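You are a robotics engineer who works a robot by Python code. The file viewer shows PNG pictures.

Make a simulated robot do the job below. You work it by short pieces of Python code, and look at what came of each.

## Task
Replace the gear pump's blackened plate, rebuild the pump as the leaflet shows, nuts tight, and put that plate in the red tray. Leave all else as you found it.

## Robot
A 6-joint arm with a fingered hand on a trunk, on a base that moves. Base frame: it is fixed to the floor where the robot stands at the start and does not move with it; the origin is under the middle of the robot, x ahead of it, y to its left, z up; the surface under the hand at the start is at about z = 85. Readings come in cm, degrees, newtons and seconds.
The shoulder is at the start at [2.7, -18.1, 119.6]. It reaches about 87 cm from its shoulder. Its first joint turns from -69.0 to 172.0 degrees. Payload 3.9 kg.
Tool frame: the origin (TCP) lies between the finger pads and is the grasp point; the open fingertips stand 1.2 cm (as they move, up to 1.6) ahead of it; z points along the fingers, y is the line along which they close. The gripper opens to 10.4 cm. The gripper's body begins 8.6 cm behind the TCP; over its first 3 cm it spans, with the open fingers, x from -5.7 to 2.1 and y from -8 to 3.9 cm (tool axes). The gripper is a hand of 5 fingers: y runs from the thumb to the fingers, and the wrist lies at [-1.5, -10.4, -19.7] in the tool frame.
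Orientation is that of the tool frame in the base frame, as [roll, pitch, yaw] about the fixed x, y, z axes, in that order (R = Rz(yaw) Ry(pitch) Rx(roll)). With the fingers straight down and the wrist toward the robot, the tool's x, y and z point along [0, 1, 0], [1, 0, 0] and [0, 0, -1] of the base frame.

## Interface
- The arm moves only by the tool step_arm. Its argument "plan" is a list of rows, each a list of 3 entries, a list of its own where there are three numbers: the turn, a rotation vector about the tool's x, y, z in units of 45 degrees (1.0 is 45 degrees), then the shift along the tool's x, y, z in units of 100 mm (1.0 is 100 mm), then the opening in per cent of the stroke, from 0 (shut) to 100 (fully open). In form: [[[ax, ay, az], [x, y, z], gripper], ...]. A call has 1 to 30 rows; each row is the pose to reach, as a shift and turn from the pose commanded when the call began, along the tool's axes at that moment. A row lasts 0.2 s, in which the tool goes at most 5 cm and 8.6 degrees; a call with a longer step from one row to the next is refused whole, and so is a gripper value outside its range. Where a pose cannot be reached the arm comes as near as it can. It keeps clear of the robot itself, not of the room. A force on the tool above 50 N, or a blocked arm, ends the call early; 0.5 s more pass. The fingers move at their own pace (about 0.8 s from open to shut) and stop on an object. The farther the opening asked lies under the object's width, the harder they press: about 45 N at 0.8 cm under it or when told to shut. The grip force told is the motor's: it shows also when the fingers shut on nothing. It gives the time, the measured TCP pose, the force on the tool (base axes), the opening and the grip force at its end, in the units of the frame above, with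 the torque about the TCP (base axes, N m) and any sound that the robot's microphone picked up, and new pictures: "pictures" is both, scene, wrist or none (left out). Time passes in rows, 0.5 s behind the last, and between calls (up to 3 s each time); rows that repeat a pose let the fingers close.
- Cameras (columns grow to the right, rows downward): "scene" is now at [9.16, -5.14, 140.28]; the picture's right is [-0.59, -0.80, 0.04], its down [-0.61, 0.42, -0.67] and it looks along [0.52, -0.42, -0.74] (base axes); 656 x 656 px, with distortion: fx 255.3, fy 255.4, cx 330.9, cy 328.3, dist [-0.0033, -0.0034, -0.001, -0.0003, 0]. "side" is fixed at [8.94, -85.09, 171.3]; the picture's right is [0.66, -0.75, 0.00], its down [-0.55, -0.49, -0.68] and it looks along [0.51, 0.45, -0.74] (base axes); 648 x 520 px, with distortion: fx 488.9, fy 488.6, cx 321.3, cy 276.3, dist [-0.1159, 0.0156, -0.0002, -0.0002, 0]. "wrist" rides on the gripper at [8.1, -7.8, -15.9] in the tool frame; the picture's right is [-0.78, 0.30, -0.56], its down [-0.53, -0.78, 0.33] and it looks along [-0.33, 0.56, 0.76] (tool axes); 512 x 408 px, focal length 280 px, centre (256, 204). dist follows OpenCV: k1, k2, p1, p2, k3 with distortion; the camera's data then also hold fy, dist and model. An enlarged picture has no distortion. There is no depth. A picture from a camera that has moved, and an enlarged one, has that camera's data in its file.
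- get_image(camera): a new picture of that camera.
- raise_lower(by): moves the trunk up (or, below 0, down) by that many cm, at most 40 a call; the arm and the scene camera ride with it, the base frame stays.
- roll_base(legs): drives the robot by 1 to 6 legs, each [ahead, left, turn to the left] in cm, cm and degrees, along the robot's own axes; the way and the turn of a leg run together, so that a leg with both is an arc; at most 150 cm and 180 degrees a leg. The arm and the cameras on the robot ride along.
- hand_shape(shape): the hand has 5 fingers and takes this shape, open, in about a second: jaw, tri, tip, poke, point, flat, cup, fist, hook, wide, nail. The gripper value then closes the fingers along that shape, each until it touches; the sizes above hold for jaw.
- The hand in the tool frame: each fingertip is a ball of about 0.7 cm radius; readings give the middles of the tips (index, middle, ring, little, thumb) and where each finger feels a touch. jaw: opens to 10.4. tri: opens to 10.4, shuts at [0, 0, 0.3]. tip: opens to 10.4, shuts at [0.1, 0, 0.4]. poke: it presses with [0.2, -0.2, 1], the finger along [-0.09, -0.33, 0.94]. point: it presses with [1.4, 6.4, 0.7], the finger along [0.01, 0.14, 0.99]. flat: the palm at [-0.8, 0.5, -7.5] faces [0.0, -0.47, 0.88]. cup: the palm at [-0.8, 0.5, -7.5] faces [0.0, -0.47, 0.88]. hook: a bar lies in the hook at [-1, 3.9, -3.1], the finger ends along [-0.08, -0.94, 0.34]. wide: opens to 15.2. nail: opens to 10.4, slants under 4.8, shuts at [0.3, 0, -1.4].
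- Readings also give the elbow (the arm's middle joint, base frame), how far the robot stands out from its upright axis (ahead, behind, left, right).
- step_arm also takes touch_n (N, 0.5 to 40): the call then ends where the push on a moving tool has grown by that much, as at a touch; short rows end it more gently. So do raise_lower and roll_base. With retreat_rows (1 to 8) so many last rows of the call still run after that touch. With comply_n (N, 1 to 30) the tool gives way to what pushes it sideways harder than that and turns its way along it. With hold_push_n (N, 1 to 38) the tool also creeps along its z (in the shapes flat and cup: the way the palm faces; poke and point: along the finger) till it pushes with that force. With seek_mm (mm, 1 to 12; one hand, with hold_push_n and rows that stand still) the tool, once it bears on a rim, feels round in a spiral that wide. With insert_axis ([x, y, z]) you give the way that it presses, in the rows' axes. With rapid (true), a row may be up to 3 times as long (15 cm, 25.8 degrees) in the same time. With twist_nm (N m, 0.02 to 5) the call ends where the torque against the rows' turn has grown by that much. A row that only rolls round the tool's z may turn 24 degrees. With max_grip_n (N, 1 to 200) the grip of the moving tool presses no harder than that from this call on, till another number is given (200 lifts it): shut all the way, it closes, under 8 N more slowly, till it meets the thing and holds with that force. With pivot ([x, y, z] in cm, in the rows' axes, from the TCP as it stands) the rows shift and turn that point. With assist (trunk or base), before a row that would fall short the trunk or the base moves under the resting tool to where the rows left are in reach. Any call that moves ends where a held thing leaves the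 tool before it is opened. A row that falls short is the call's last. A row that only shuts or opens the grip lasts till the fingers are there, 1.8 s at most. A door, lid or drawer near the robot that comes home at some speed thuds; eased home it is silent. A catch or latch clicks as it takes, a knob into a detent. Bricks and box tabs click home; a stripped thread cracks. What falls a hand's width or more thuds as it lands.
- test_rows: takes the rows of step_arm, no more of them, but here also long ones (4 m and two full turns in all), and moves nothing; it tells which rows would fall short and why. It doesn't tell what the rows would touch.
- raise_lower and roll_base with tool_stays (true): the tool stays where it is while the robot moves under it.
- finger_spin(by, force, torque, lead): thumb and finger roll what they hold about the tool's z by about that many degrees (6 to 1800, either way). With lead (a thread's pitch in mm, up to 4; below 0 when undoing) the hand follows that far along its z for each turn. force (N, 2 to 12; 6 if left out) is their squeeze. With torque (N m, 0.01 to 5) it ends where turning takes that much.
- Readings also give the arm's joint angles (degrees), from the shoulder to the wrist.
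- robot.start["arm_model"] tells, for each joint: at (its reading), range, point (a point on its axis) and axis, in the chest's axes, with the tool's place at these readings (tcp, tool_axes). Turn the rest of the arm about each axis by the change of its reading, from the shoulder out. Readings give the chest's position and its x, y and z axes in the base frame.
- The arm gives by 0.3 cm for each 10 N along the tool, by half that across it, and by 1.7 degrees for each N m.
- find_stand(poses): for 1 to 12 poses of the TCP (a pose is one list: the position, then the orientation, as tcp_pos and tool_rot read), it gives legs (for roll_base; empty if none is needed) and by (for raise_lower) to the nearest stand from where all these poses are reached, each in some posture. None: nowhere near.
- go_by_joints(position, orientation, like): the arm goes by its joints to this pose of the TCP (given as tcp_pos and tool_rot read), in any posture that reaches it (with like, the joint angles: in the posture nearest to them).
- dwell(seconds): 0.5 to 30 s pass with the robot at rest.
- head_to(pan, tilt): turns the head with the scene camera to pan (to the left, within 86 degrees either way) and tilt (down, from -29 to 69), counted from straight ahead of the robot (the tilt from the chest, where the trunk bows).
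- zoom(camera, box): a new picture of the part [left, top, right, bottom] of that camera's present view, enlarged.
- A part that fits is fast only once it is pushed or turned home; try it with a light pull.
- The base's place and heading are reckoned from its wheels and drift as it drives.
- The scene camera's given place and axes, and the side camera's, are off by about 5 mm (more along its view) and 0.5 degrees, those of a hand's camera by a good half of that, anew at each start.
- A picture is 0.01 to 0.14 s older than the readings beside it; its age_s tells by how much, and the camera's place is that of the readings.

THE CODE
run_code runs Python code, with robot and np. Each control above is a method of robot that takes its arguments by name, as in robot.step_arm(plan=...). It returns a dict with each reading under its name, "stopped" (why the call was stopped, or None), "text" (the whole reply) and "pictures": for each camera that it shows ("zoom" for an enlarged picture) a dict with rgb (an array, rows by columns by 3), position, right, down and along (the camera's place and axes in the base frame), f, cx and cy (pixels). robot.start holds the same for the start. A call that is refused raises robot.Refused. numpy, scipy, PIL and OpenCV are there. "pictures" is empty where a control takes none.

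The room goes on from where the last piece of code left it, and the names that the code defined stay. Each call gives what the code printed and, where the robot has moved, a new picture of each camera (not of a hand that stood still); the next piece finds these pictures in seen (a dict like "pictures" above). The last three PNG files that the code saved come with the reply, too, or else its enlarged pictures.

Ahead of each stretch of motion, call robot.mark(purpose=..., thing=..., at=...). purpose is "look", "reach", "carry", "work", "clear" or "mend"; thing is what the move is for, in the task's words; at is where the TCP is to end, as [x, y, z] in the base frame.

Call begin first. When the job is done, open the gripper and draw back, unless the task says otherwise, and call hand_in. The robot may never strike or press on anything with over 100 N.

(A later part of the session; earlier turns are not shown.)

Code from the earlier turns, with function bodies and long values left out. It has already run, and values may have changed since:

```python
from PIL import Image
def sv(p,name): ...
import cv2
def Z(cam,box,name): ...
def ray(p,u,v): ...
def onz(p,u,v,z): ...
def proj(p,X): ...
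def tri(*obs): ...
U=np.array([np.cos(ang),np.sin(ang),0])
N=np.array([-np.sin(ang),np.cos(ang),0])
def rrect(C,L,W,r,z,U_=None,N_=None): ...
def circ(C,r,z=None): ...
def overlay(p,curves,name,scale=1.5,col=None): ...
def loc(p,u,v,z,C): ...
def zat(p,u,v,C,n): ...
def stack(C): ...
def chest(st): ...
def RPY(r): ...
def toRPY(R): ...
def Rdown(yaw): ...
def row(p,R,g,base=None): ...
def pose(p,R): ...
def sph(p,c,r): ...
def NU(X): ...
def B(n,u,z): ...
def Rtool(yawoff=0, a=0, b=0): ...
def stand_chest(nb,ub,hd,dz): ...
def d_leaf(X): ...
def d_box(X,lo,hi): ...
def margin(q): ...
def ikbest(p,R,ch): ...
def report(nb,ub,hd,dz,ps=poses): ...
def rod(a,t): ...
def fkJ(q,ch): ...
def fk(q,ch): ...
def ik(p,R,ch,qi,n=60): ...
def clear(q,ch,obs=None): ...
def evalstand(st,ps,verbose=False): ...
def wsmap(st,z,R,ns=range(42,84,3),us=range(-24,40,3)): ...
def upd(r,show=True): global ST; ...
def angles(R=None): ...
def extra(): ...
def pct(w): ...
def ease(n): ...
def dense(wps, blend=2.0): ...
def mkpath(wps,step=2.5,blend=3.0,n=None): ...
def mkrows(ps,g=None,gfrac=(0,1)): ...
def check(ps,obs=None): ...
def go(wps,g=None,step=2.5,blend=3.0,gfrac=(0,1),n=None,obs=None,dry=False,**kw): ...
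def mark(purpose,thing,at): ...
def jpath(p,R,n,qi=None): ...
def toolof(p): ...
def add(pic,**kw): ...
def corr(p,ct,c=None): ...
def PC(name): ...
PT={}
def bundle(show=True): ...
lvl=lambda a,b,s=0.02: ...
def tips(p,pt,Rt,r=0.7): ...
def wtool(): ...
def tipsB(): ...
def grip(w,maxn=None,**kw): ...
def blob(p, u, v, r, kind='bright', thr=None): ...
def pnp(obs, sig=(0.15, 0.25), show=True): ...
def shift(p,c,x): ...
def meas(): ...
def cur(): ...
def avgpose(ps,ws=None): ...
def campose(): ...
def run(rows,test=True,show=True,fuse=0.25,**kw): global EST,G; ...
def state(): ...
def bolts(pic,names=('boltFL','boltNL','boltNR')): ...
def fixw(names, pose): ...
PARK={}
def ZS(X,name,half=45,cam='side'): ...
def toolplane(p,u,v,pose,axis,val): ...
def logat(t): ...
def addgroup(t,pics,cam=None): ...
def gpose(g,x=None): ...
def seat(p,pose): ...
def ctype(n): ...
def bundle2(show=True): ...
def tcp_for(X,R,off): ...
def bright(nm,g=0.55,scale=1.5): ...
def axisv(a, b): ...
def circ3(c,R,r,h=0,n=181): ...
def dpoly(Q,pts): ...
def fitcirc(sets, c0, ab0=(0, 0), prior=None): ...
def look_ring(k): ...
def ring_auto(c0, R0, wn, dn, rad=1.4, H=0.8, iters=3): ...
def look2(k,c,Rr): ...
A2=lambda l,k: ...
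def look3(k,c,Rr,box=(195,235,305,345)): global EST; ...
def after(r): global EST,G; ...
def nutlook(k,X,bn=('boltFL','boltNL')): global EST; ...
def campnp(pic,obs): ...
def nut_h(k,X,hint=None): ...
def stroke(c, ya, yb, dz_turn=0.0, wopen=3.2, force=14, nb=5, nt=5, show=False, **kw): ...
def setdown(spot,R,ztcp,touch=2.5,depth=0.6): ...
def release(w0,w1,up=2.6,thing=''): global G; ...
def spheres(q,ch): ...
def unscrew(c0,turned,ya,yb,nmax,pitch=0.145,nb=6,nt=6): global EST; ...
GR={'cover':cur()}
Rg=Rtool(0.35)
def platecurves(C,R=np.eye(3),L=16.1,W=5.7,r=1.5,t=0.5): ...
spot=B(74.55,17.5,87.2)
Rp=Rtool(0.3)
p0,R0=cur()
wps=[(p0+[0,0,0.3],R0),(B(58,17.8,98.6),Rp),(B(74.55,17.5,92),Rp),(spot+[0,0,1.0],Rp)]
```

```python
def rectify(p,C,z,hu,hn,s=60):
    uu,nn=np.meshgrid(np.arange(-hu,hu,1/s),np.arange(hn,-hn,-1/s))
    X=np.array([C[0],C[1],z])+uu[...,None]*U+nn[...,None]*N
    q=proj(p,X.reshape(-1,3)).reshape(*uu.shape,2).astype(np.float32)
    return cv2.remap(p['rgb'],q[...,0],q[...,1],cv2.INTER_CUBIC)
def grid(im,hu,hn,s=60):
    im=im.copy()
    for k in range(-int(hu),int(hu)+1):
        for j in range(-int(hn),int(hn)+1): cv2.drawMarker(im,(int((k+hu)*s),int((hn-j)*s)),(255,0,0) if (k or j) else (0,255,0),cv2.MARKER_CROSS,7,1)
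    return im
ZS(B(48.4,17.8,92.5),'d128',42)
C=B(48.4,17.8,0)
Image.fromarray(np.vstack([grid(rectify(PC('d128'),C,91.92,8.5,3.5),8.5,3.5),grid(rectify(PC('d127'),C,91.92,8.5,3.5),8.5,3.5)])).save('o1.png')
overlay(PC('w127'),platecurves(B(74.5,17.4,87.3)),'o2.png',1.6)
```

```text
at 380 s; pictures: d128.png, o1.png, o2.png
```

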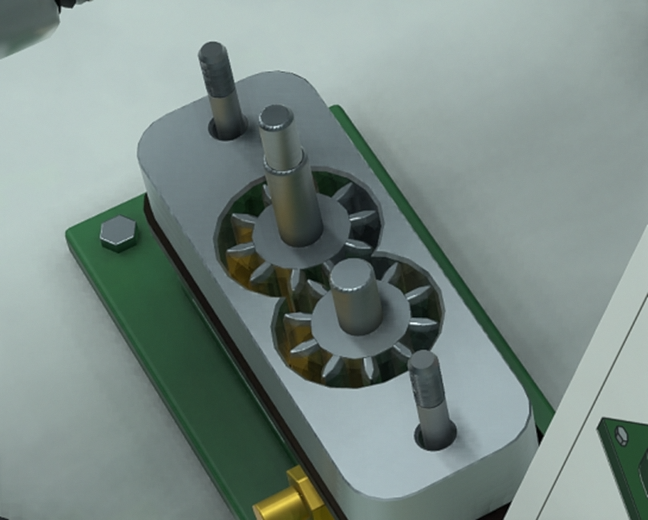

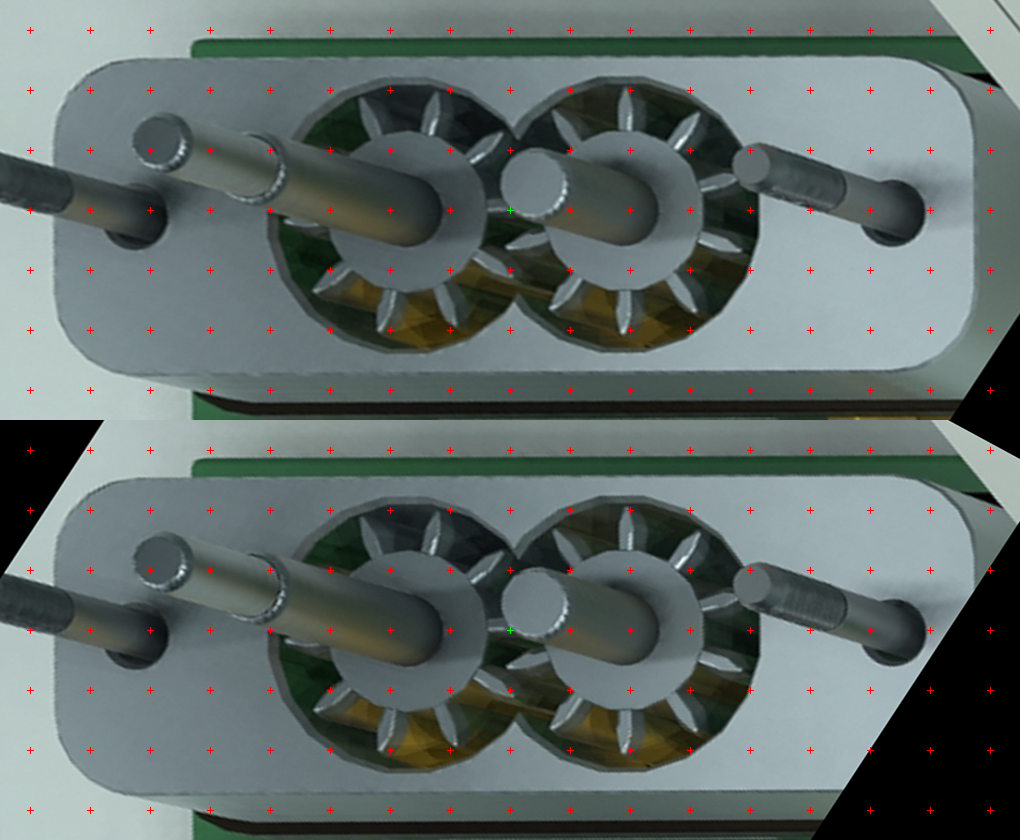

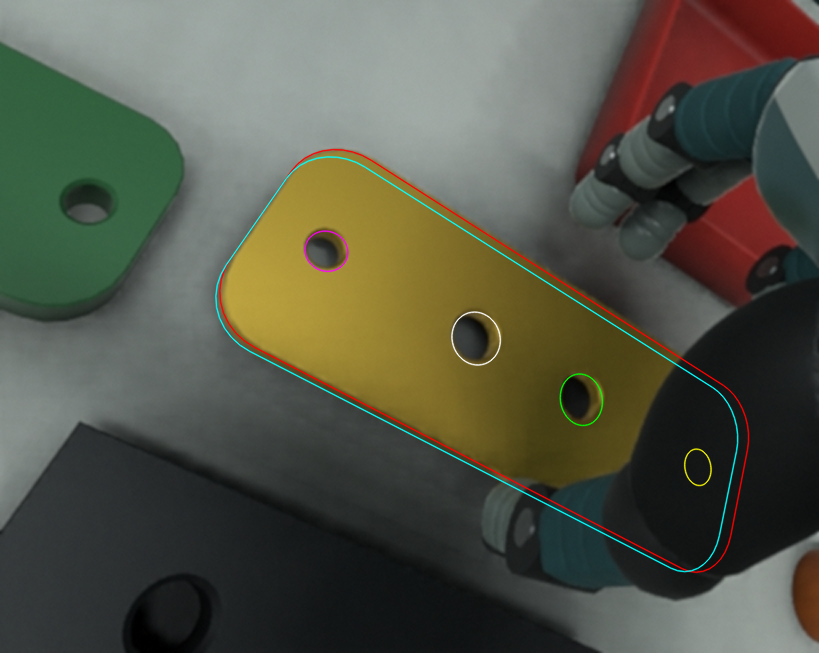

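```python
PARK['plateU_c']=B(74.52,17.38,87.3)
gD=B(48.39,16.04,94.2); mark('reach','drive gear',gD); p0,R0=cur(); R0g=Rtool(0)
r=go([(p0+[0,0,2],R0),(B(58,16.5,99),R0g),(B(48.39,16.04,98.6),R0g)],g=pct(8),blend=4)
r=robot.hand_shape(shape='tip'); upd(r); G=100
Z('wrist',[40,160,300,368],'w129'); o=bolts('w129',('boltFL','boltNL')); pt,Rt,_=pnp(o); EST=avgpose([(pt,Rt),cur()],[0.7,0.3])
r=go([(gD,R0g)],g=pct(2.6),n=8); extra()
Z('wrist',[40,130,340,370],'w130'); o=bolts('w130',('boltFL','boltNL')); pt,Rt,_=pnp(o); print(tipsB())
Z('wrist',[190,190,330,302],'w131'); ZS(B(48.4,16,94),'d131',25)
```

```text
check: margin 14.9 max dq 8.3 {'leaf': (11.6, 'palm'), 'pump': (6.6, 'palm'), 'table': (9.1, 'palm'), 'col': (-0.0, 'elbow')} q end [   9.    8.    0.  127.   -2. -100.   15.]
t 384.2 stop: None | F(NUz) [ 0.05  0.19 -0.5 ] T [-0.01 -0.01  0.01] w 8.03 gf 0.0 q [9.2, 6.9, 0.0, 127.6, -3.2, -100.3, 14.4]
   meas avg [48.3  16.01 98.65] [-0.12  0.21  0.14] EST [48.37 16.03 98.61] [-0.03  0.05  0.04]
t 385.1 stop: None | F(NUz) [ 0.04 -0.63 -0.3 ] T [-0.04  0.    0.  ] w 9.15 gf 0.1 q [9.2, 6.9, 0.0, 127.6, -3.2, -100.3, 14.4]
pnp [48.25 16.01 98.63] [-0.05  0.3   0.12] by cam [48.34 15.93 98.7 ] read [48.37 16.03 98.61] res [-0.    0.01  0.   -0.  ]
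check: margin 15.6 max dq 1.6 {'leaf': (11.9, 'palm'), 'pump': (2.3, 'palm'), 'table': (13.0, 'palm'), 'col': (-0.5, 'elbow')} q end [  5.   7.   0. 122.  -3. -91.  16.]
t 387.8 stop: None | F(NUz) [-0.34 -0.12  0.4 ] T [ 0.07 -0.05  0.  ] w 2.72 gf 0.0 q [4.1, 6.8, 0.0, 123.4, -3.1, -90.9, 15.7]
   meas avg [48.36 16.07 94.07] [-0.12 -0.31  0.28] EST [48.38 16.05 94.17] [-0.03 -0.08  0.07]
shape: tip | fingertips: [[0.01, 1.92, 0.39], [-0.91, -0.39, -4.84], [-2.47, -0.69, -5.58], [-3.57, -0.72, -6.22], [-0.02, -2.04, 0.32]] | joints allow a turn about the tool's z of: [20.0, -110.0]
pnp [48.4  16.01 94.11] [-0.14 -0.33  0.26] by cam [48.38 16.02 94.11] read [48.38 16.05 94.17] res [-0. -0.  0.  0.]
[[ 50.3   16.04  93.78]
 [ 47.99  16.96  99.01]
 [ 47.69  18.53  99.74]
 [ 47.65  19.63 100.38]
 [ 46.34  16.07  93.84]]
at 388 s; pictures: scene, wrist, side, w130.png, w131.png, d131.png
```

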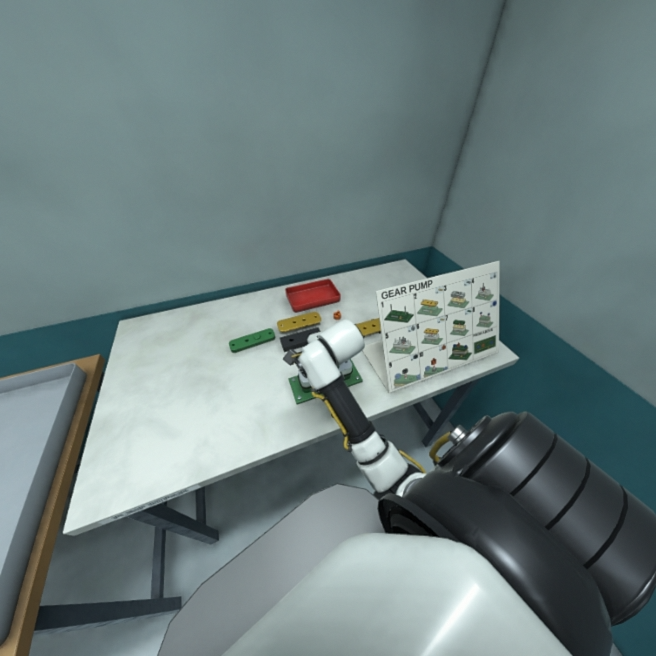

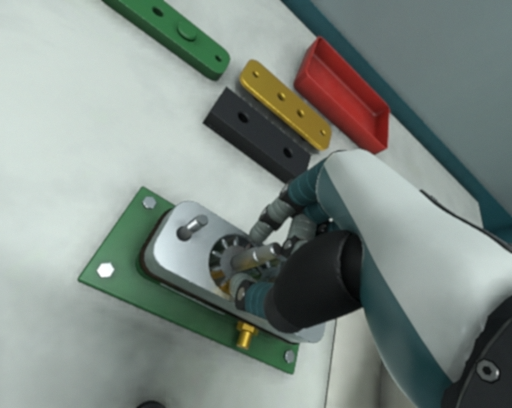

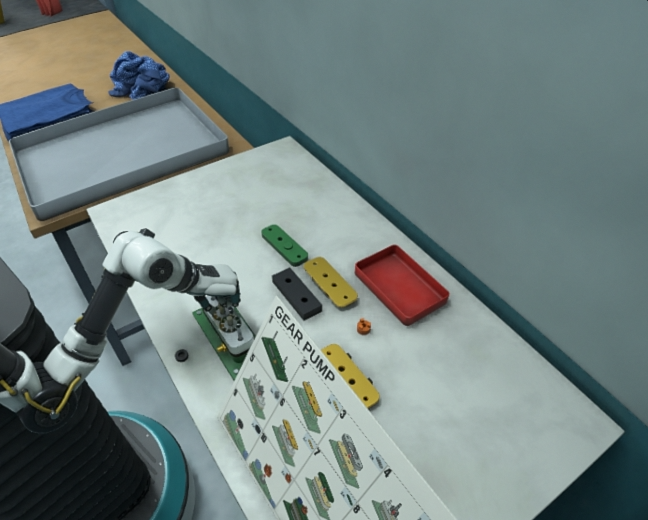

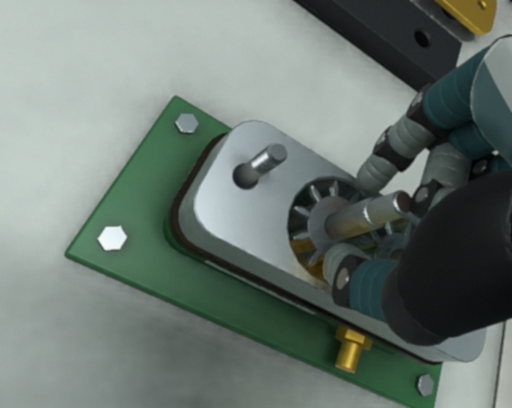

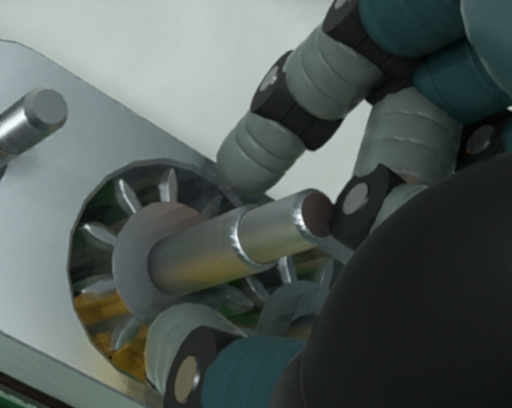

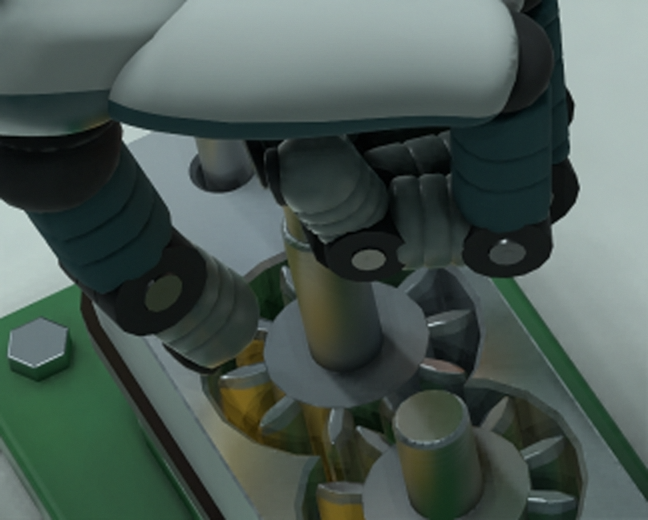

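```python
EST=(pt,avgpose([(pt,Rt),cur()])[1])
r=run([row(cur()[0],cur()[1],0)],max_grip_n=17); extra(); print(tipsB())
Z('wrist',[190,190,330,302],'w132')
mark('carry','drive gear',B(66.5,12.25,92))
p0,R0=cur(); GR['drive']=cur()
r=run([row(p0+[0,0,z],R0,0) for z in (0.15,0.5,1.0,1.5,1.8)],touch_n=8); extra()
Z('wrist',[190,190,330,302],'w133'); ZS(B(48.4,16,94),'d133',25)
```

```text
t 389.2 stop: None | F(NUz) [0.06 0.61 0.5 ] T [ 0.05 -0.02  0.02] w 1.07 gf 16.5 q [4.1, 6.8, 0.0, 123.4, -3.1, -90.9, 15.7]
   meas avg [48.35 16.03 94.03] [-0.12 -0.3   0.2 ] EST [48.4  16.01 94.11] [-0.08 -0.2   0.16]
mean force: [-0.08, 0.08, -0.21] | shape: tip | fingertips: [[0.14, 1.0, 0.25], [-0.93, -0.4, -4.98], [-2.51, -0.73, -5.77], [-3.59, -0.75, -6.35], [-0.04, -1.21, 0.27]] | touch: [[0.05, 0.62, 0.28], -, -, -, [0.01, -0.59, 0.32]] | joints allow a turn about the tool's z of: [20.0, -110.0]
[[ 49.41  15.87  93.87]
 [ 47.99  16.95  99.09]
 [ 47.65  18.54  99.87]
 [ 47.63  19.62 100.45]
 [ 47.2   16.04  93.84]]
t 390.5 stop: None | F(NUz) [ 0.56  0.16 -2.6 ] T [-0.01  0.01  0.02] w 1.01 gf 16.6 q [5.8, 7.3, 0.0, 125.2, -2.6, -94.3, 15.6]
   meas avg [48.41 16.04 95.82] [-0.1  -0.31  0.3 ] EST [48.41 16.01 95.89] [-0.09 -0.23  0.2 ]
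shape: tip | fingertips: [[0.14, 1.0, 0.25], [-0.94, -0.21, -5.74], [-2.48, -0.48, -6.51], [-3.57, -0.6, -6.97], [-0.01, -1.0, 0.38]] | touch: [[0.16, 0.59, 0.28], -, -, -, [0.14, -0.51, 0.31]] | joints allow a turn about the tool's z of: [50.0, -110.0]
at 391 s; pictures: scene, wrist, side, w132.png, w133.png, d133.png
```

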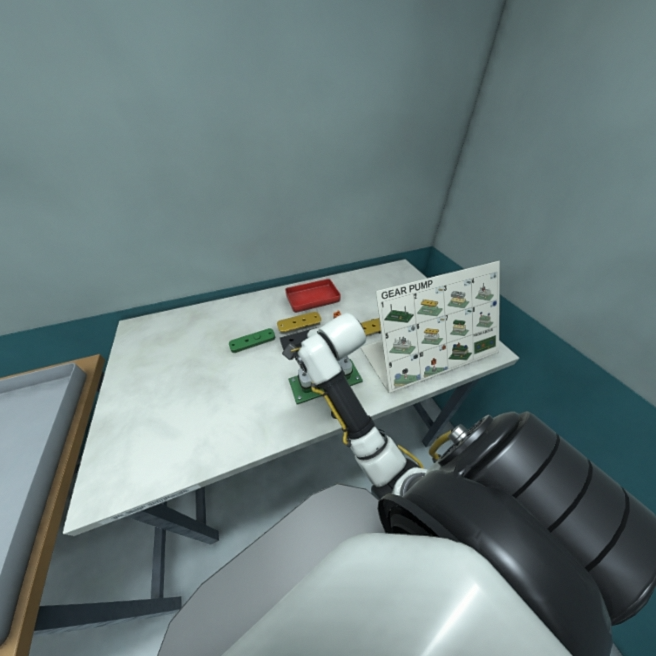

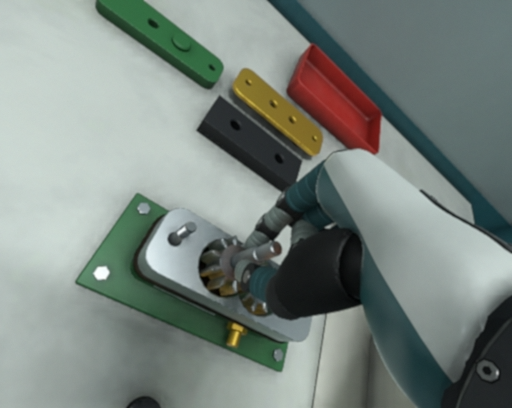

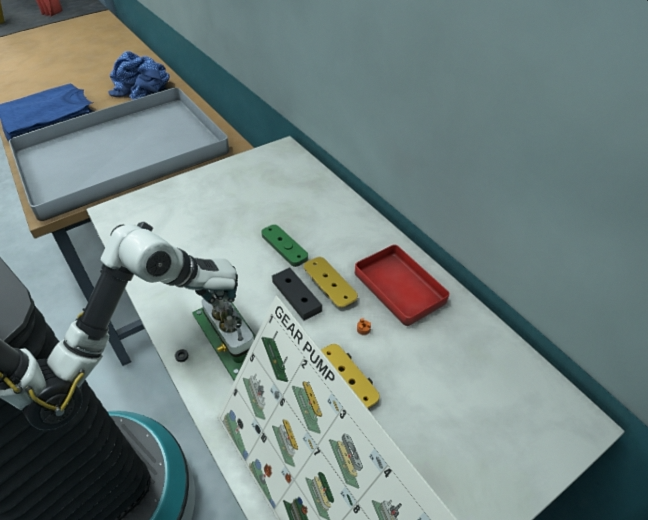

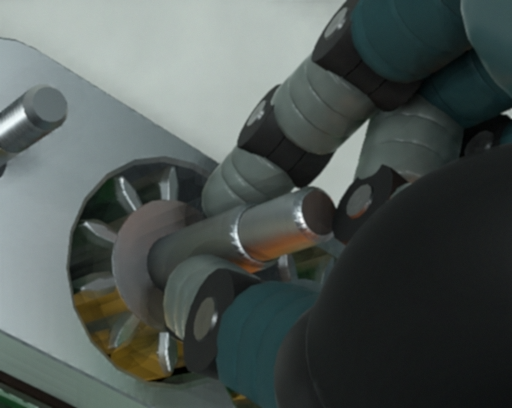

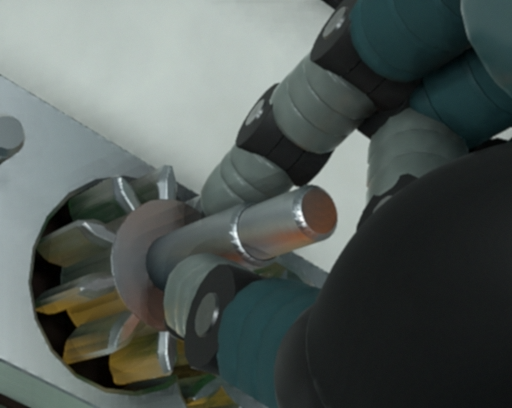

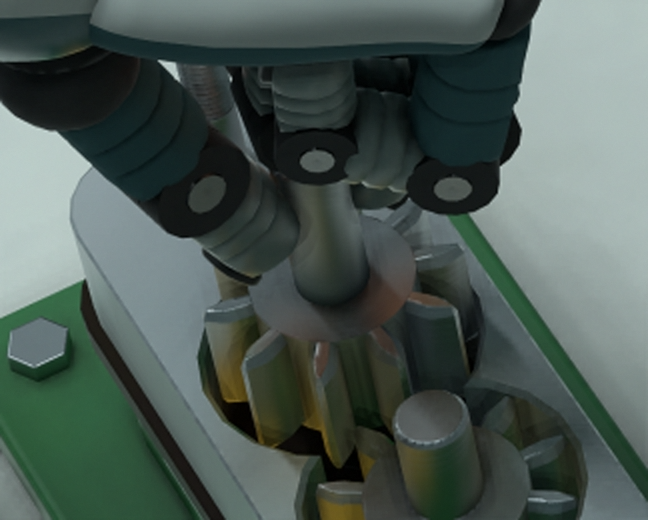

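```python
p0,R0=cur()
r=go([(p0*[1,1,0]+[0,0,100.6],R0)],n=8,touch_n=6); extra()
Z('wrist',[190,190,330,302],'w134'); ZS(B(48.4,16,96.5),'d134',30); ZS(B(48.4,16,96.5),'s134',30,'scene')
```

```text
check: margin 11.5 max dq 1.7 {'leaf': (11.9, 'palm'), 'pump': (4.2, 'palm'), 'table': (14.9, 'palm'), 'col': (-0.3, 'elbow')} q end [  12.    8.    0.  128.   -2. -104.   15.]
t 393.0 stop: None | F(NUz) [ 0.41 -0.01 -2.4 ] T [ 0.   -0.02  0.  ] w 1.01 gf 16.7 q [11.7, 8.3, 0.0, 129.1, -1.4, -104.0, 15.3]
   meas avg [ 48.36  16.21 100.62] [-0.08 -0.28  0.26] EST [ 48.39  16.06 100.6 ] [-0.09 -0.24  0.21]
shape: tip | fingertips: [[0.14, 1.0, 0.25], [-0.94, -0.21, -5.74], [-2.48, -0.48, -6.51], [-3.57, -0.6, -6.97], [-0.01, -1.0, 0.38]] | touch: [[0.13, 0.62, 0.34], -, -, -, [0.08, -0.52, 0.28]] | joints allow a turn about the tool's z of: [70.0, -100.0]
at 393 s; pictures: scene, wrist, side, w134.png, d134.png, s134.png
```

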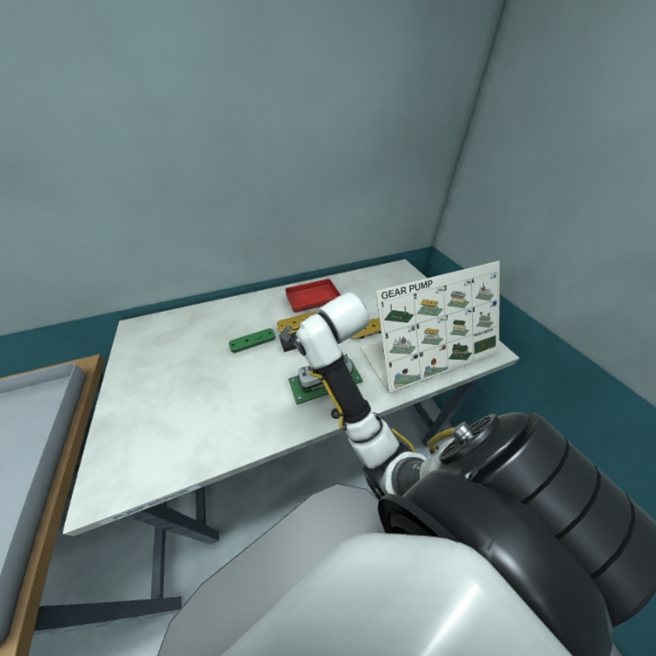

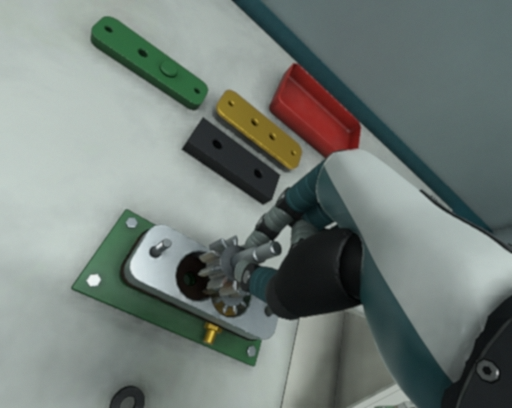

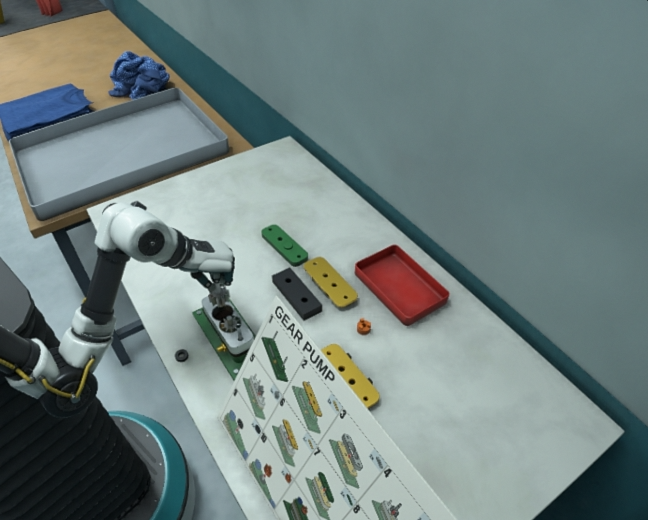

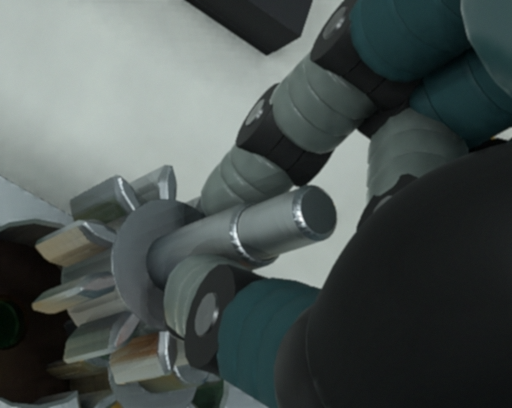

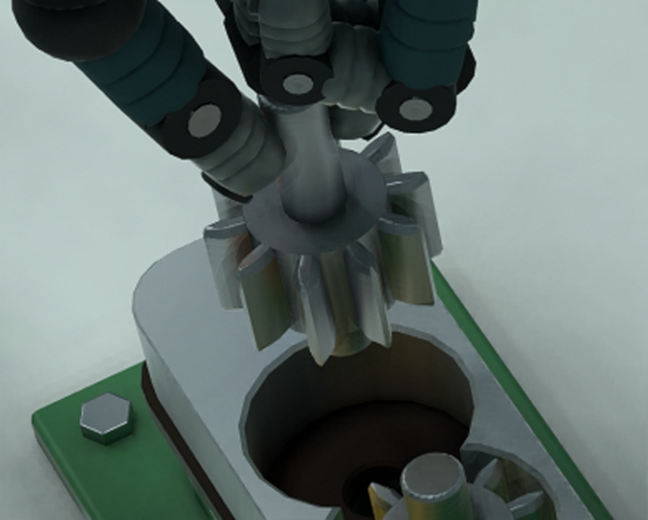

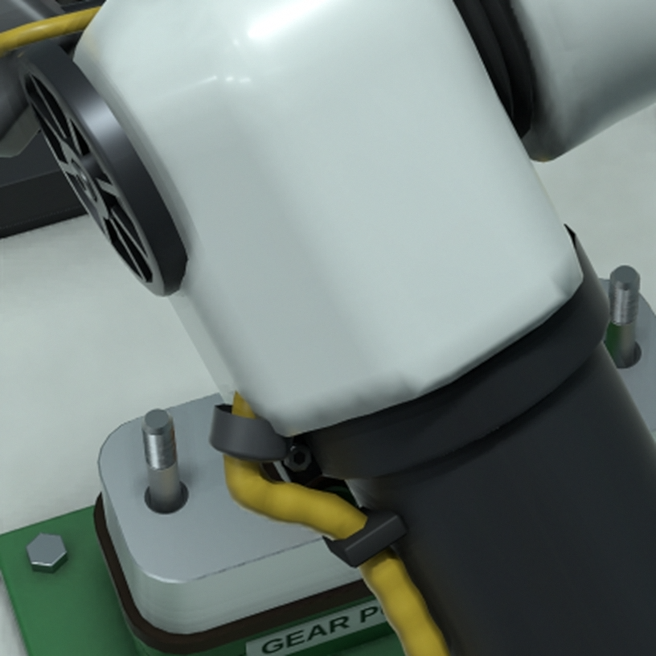

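```python
def gearcurves(C,R=np.eye(3),ph=0,stub=1.7,top=(4.7,0.45),sh=(2.9,0.6)):
    # C: centre of the gear's top face
    cs=[circ([0,0,0],1.32),circ([0,0,0],0.6),circ([0,0,top[0]],top[1]),circ([0,0,-2.4-stub],0.6)]
    if sh: cs.append(circ([0,0,sh[0]],sh[1]))
    for k in range(10):
        a=np.radians(ph+36*k); d=U*np.cos(a)+N*np.sin(a); cs.append(np.array([d*1.32,d*2.05,d*2.05+[0,0,-2.4]]))
    return [np.array(C)+(R@c.T).T for c in cs]
Z('wrist',[40,130,340,370],'w135'); o=bolts('w135',('boltFL','boltNL','boltNR')); pt,Rt,_=pnp(o); fixw(['w134'],(pt,Rt))
g0,R0=GR['drive']; offD=R0.T@(B(48.41,15.98,91.87)-g0); print(offD)
Cg=pt+Rt@offD; print(NU(Cg))
overlay(PC('d134'),gearcurves(Cg,ph=3),'o1.png',1.5,col=(255,0,0)); overlay(PC('w134'),gearcurves(Cg,ph=3),'o2.png',1.6,col=(255,0,0))
```

```text
pnp [ 48.39  16.18 100.55] [-0.08 -0.35  0.24] by cam [ 48.34  16.28 100.66] read [ 48.39  16.06 100.6 ] res [-0.  0.  0. -0. -0. -0.]
[ 0.02 -0.    2.24]
[48.4  16.15 98.31]
at 393 s; pictures: w135.png, o1.png, o2.png
```

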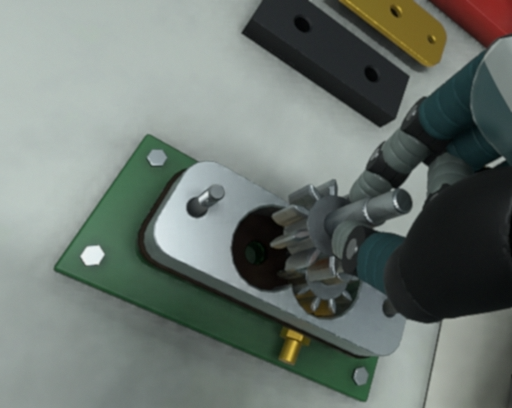

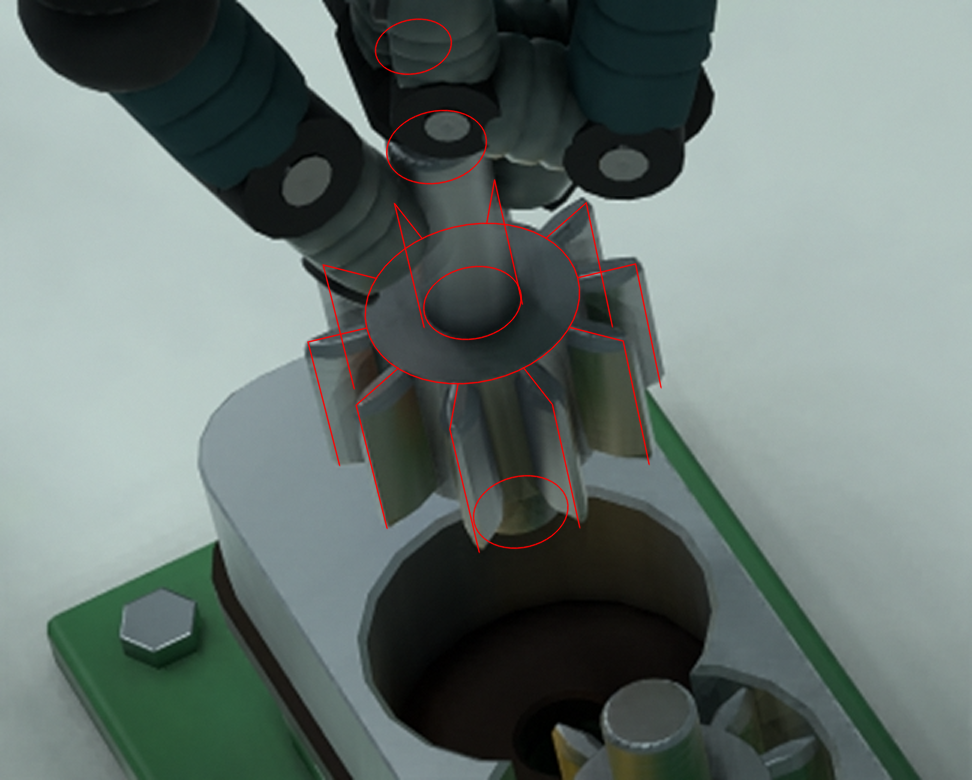

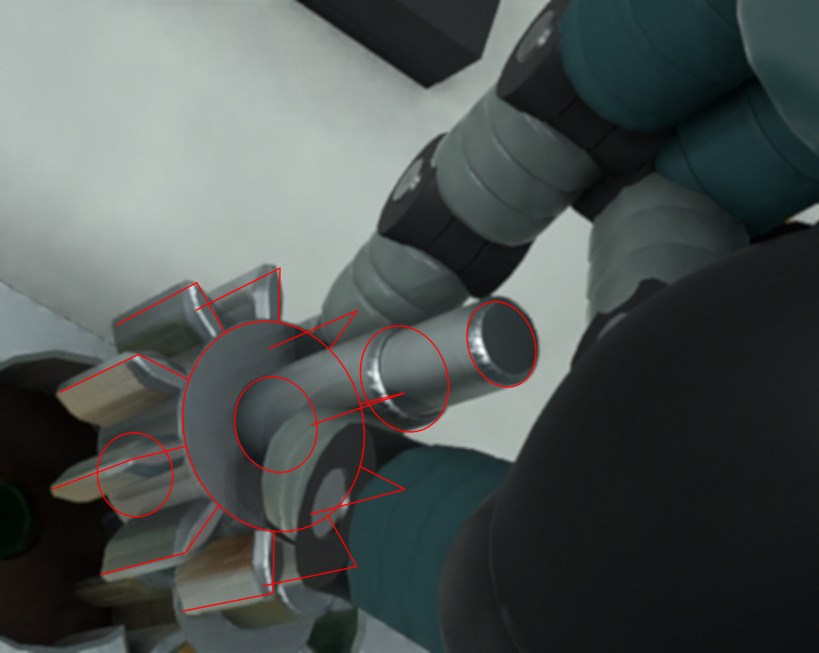

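```python
EST=(pt,avgpose([(pt,Rt),cur()])[1]); Rh=Rtool(-0.1,-0.25,0.2)
def tcpfor(X,R,off): return np.array(X)-R@np.array(off)
tg=tcpfor(B(66.5,12.25,87.33+2.35),Rh,offD); mark('carry','drive gear',tg)
r=go([(B(58,14.5,100.2),Rh),(tg+[0,0,5.5],Rh),(tg+[0,0,2.2],Rh)],blend=3,step=2.0); extra()
Z('wrist',[100,180,380,404],'w136'); ZS(B(66.5,14,89.5),'d136',30)
pt,Rt=avgpose([meas(),campose()])
cs=gearcurves(pt+Rt@offD,ph=3,stub=1.5)+[circ(PT['holdL'],0.75),circ(PT['holdR'],0.75)]
overlay(PC('d136'),cs,'o1.png',1.5,col=(255,0,0)); overlay(PC('w136'),cs+[np.array([PT['hold_c1'],PT['hold_c2'],PT['hold_c3']])],'o2.png',1.6,col=(255,0,0))
```

```text
check: margin 11.8 max dq 5.1 {'leaf': (11.8, 'palm'), 'pump': (6.7, 'fore'), 'table': (12.9, 'palm'), 'col': (0.9, 'elbow')} q end [ 34.   5.   0.  78.  -4. -76.  13.]
t 397.5 stop: None | F(NUz) [ 0.81 -0.84 -2.1 ] T [-0.01 -0.03  0.01] w 0.98 gf 17.0 q [33.6, 4.4, 0.0, 80.4, -4.6, -77.1, 13.4]
   meas avg [66.42 12.18 94.09] [-0.11 -0.26  0.28] EST [66.48 12.25 94.11] [-0.1  -0.25  0.22]
shape: tip | fingertips: [[0.13, 1.07, 0.31], [-0.94, -0.21, -5.74], [-2.48, -0.48, -6.51], [-3.57, -0.6, -6.97], [0.07, -1.02, 0.11]] | touch: [[0.08, 0.66, 0.31], -, -, -, [0.09, -0.51, 0.37]] | joints allow a turn about the tool's z of: [90.0, -90.0]
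at 397 s; pictures: scene, wrist, side, d136.png, o1.png, o2.png
```

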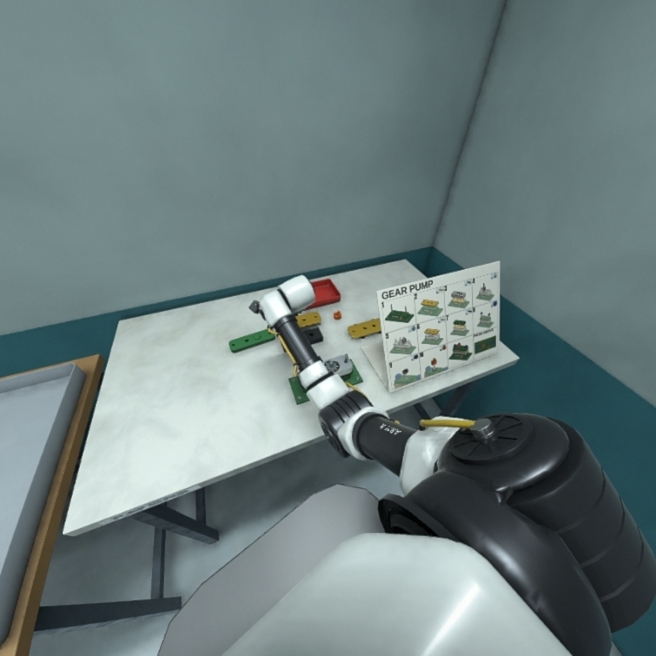

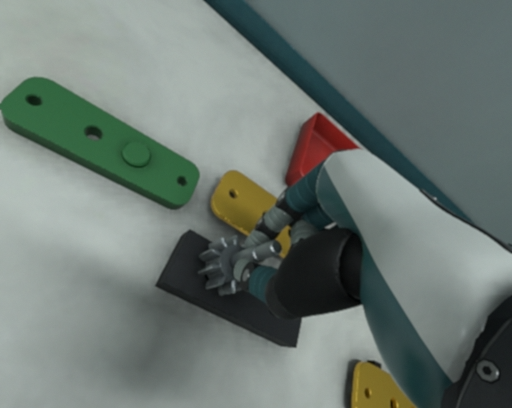

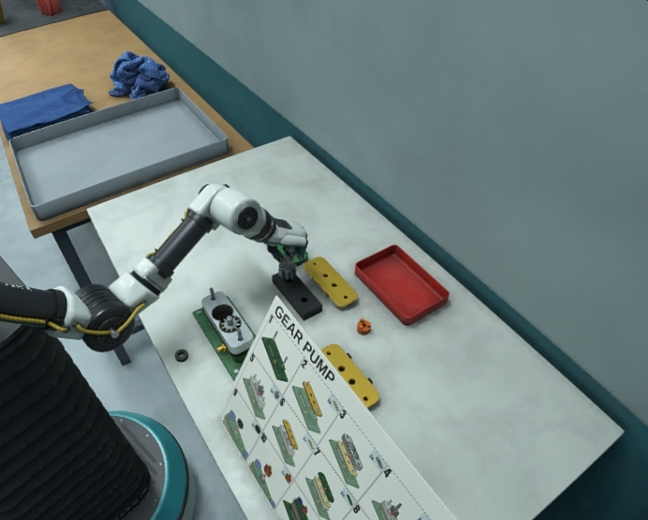

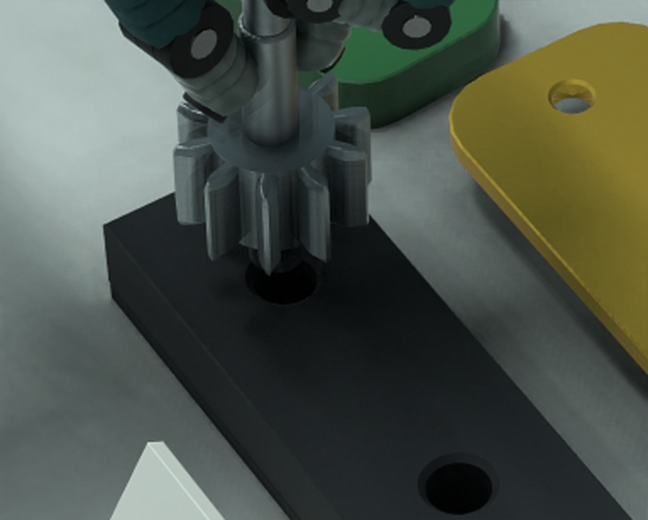

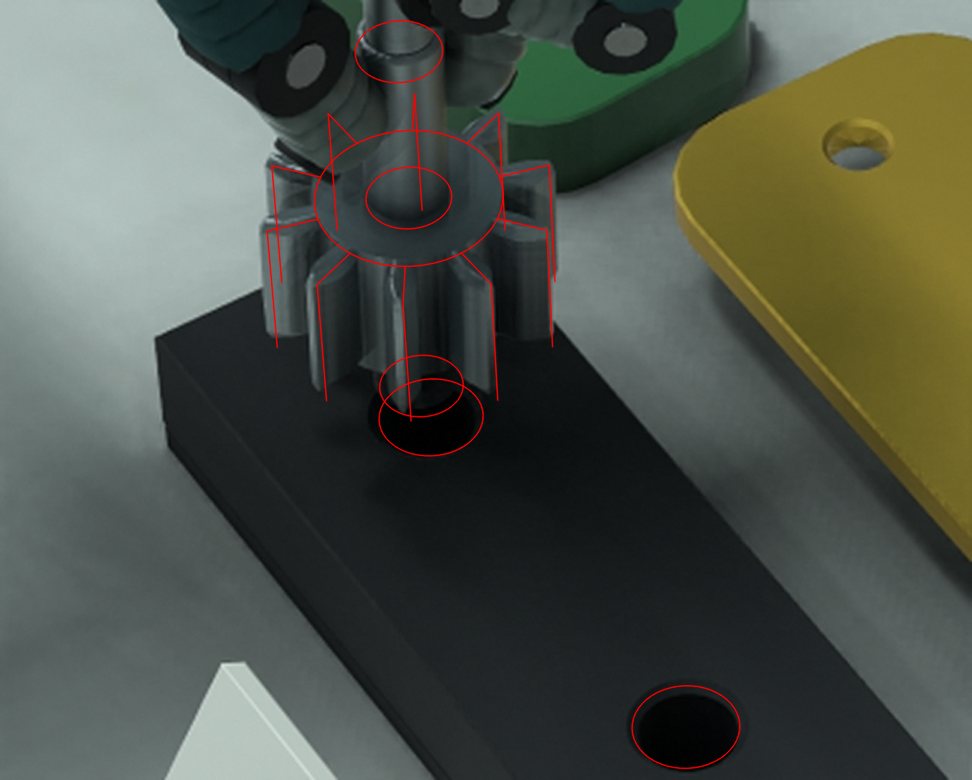

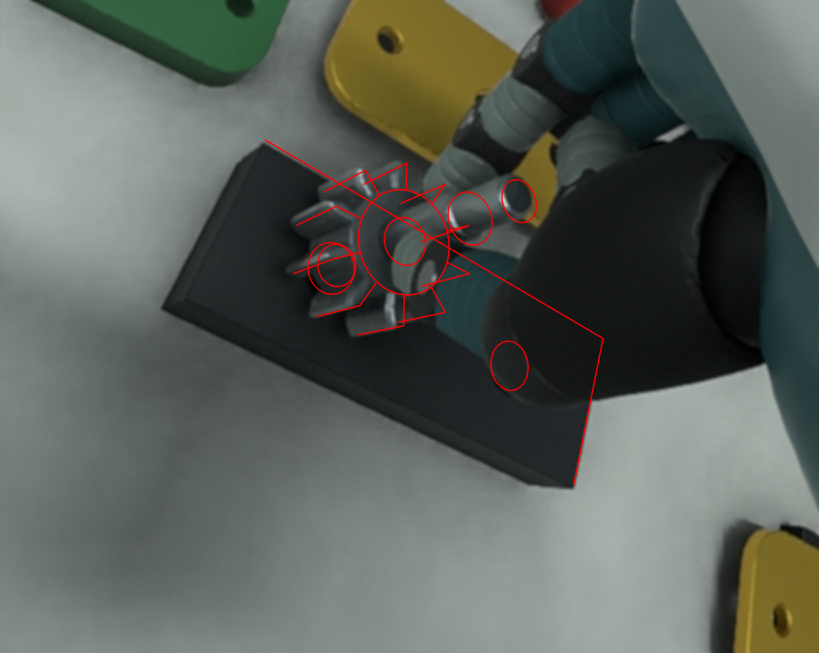

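```python
EST=(B(66.44,12.16,94.12),cur()[1])
r=go([(tg+[0,0,1.6],Rh),(tg-[0,0,0.4],Rh)],n=10,blend=0.3,touch_n=3.5); extra()
ZS(B(66.5,14,89.5),'d137',30)
```

```text
check: margin 27.5 max dq 1.3 {'leaf': (16.0, 'wrist'), 'pump': (4.5, 'fore'), 'table': (10.3, 'palm'), 'col': (3.3, 'upper')} q end [ 33.   5.   0.  76.  -5. -72.  14.]
t 399.8 stop: stopped in row 9: the force on the tool changed by as much as was asked; the commanded pose now lies on the row's line, as far along as the tool got | F(NUz) [-0.46 -0.19 -1.1 ] T [-0.04 -0.01 -0.01] w 0.98 gf 17.1 q [32.7, 4.4, 0.0, 78.1, -4.6, -74.0, 13.7]
   meas avg [66.57 12.21 92.08] [-0.05 -0.3   0.19] EST [66.57 12.21 92.08] [-0.05 -0.3   0.19]
shape: tip | fingertips: [[0.13, 1.07, 0.31], [-0.94, -0.21, -5.74], [-2.48, -0.48, -6.51], [-3.57, -0.6, -6.97], [0.07, -1.02, 0.11]] | touch: [[0.16, 0.67, 0.3], -, -, -, [0.09, -0.44, 0.24]] | joints allow a turn about the tool's z of: [90.0, -80.0] | stopped in row 9: the force on the tool changed by as much as was asked; the commanded pose now lies on the row's line, as far along as the tool got
at 400 s; pictures: scene, wrist, side, d137.png
```

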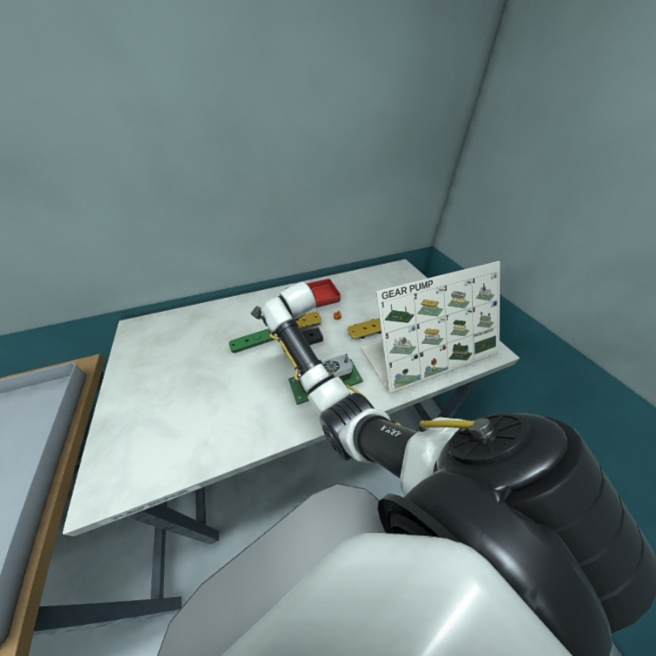

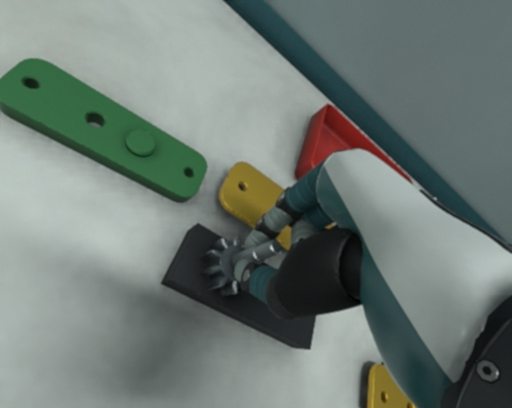

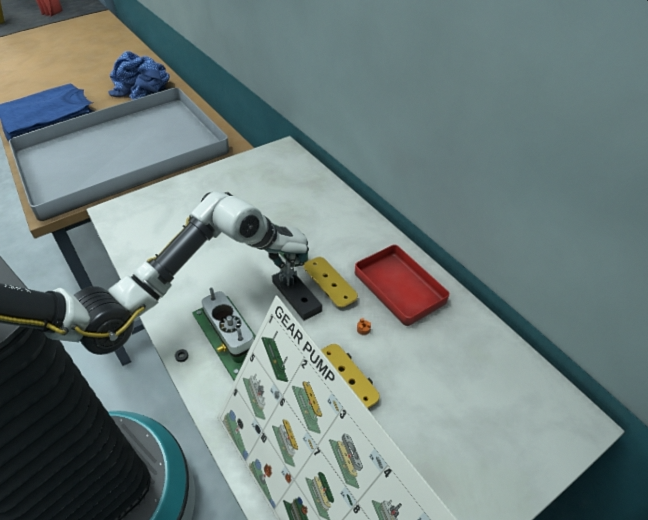

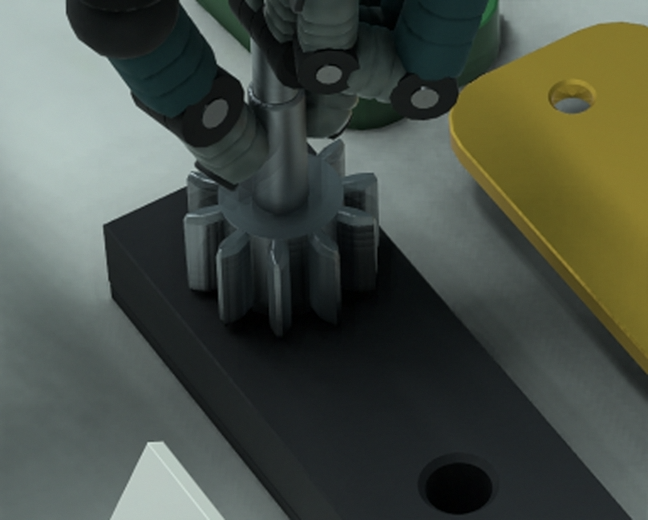

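```python
PARK['drive']=cur(); p0,R0=cur(); mark('clear','drive gear',p0+[0,0,4.5]); G=pct(1.1)
run([row(p0,R0,pct(2.0)),row(p0,R0,pct(2.8))]+[row(p0+[0,0,4.4*t],R0,pct(2.8)) for t in (0.05,0.25,0.6,0.9,1)])
ZS(B(66.5,14,89.5),'d138',30)
gI=B(48.43,19.63,93.2); mark('reach','idler gear',gI)
r=go([(B(60,15,97.5),R0g),(gI+[0,0,3.6],R0g),(gI+[0,0,0.5],R0g)],blend=1.5,step=2.4); extra()
Z('wrist',[20,110,340,365],'w139'); o=bolts('w139',('boltFL','boltNL')); pt,Rt,_=pnp(o); print(tipsB())
Z('wrist',[190,190,330,302],'w140')
```

```text
t 402.5 stop: None | F(NUz) [-0.23  0.68  0.3 ] T [0.02 0.04 0.02] w 2.93 gf 0.0 q [35.5, 4.7, 0.0, 82.2, -4.2, -80.7, 12.9]
   meas avg [66.55 12.25 96.62] [-0.06 -0.29  0.27] EST [66.56 12.22 96.51] [-0.05 -0.3   0.21]
check: margin 18.0 max dq 5.2 {'leaf': (8.3, 'palm'), 'pump': (1.9, 'palm'), 'table': (12.5, 'palm'), 'col': (2.4, 'upper')} q end [  0.  19.   0. 124.   6. -88.  23.]
t 406.6 stop: None | F(NUz) [ 0.29 -0.08 -0.2 ] T [ 0.02 -0.01  0.  ] w 2.93 gf 0.0 q [0.5, 17.8, 0.0, 124.4, 5.4, -88.6, 22.2]
   meas avg [48.38 19.59 93.77] [-0.15  0.17  0.02] EST [48.42 19.62 93.72] [-0.04  0.04  0.01]
shape: tip | fingertips: [[-0.01, 2.01, 0.41], [-0.81, -0.44, -4.9], [-2.51, -0.78, -5.47], [-3.63, -0.84, -6.19], [-0.04, -2.2, 0.25]] | joints allow a turn about the tool's z of: [80.0, -110.0]
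pnp [48.39 19.62 93.75] [-0.15  0.13  0.07] by cam [48.35 19.58 93.72] read [48.42 19.62 93.72] res [ 0. -0.  0.  0.]
[[50.43 19.63 93.31]
 [47.98 20.43 98.62]
 [47.64 22.12 99.19]
 [47.58 23.24 99.91]
 [46.22 19.66 93.47]]
at 407 s; pictures: scene, wrist, side, d138.png, w139.png, w140.png
```

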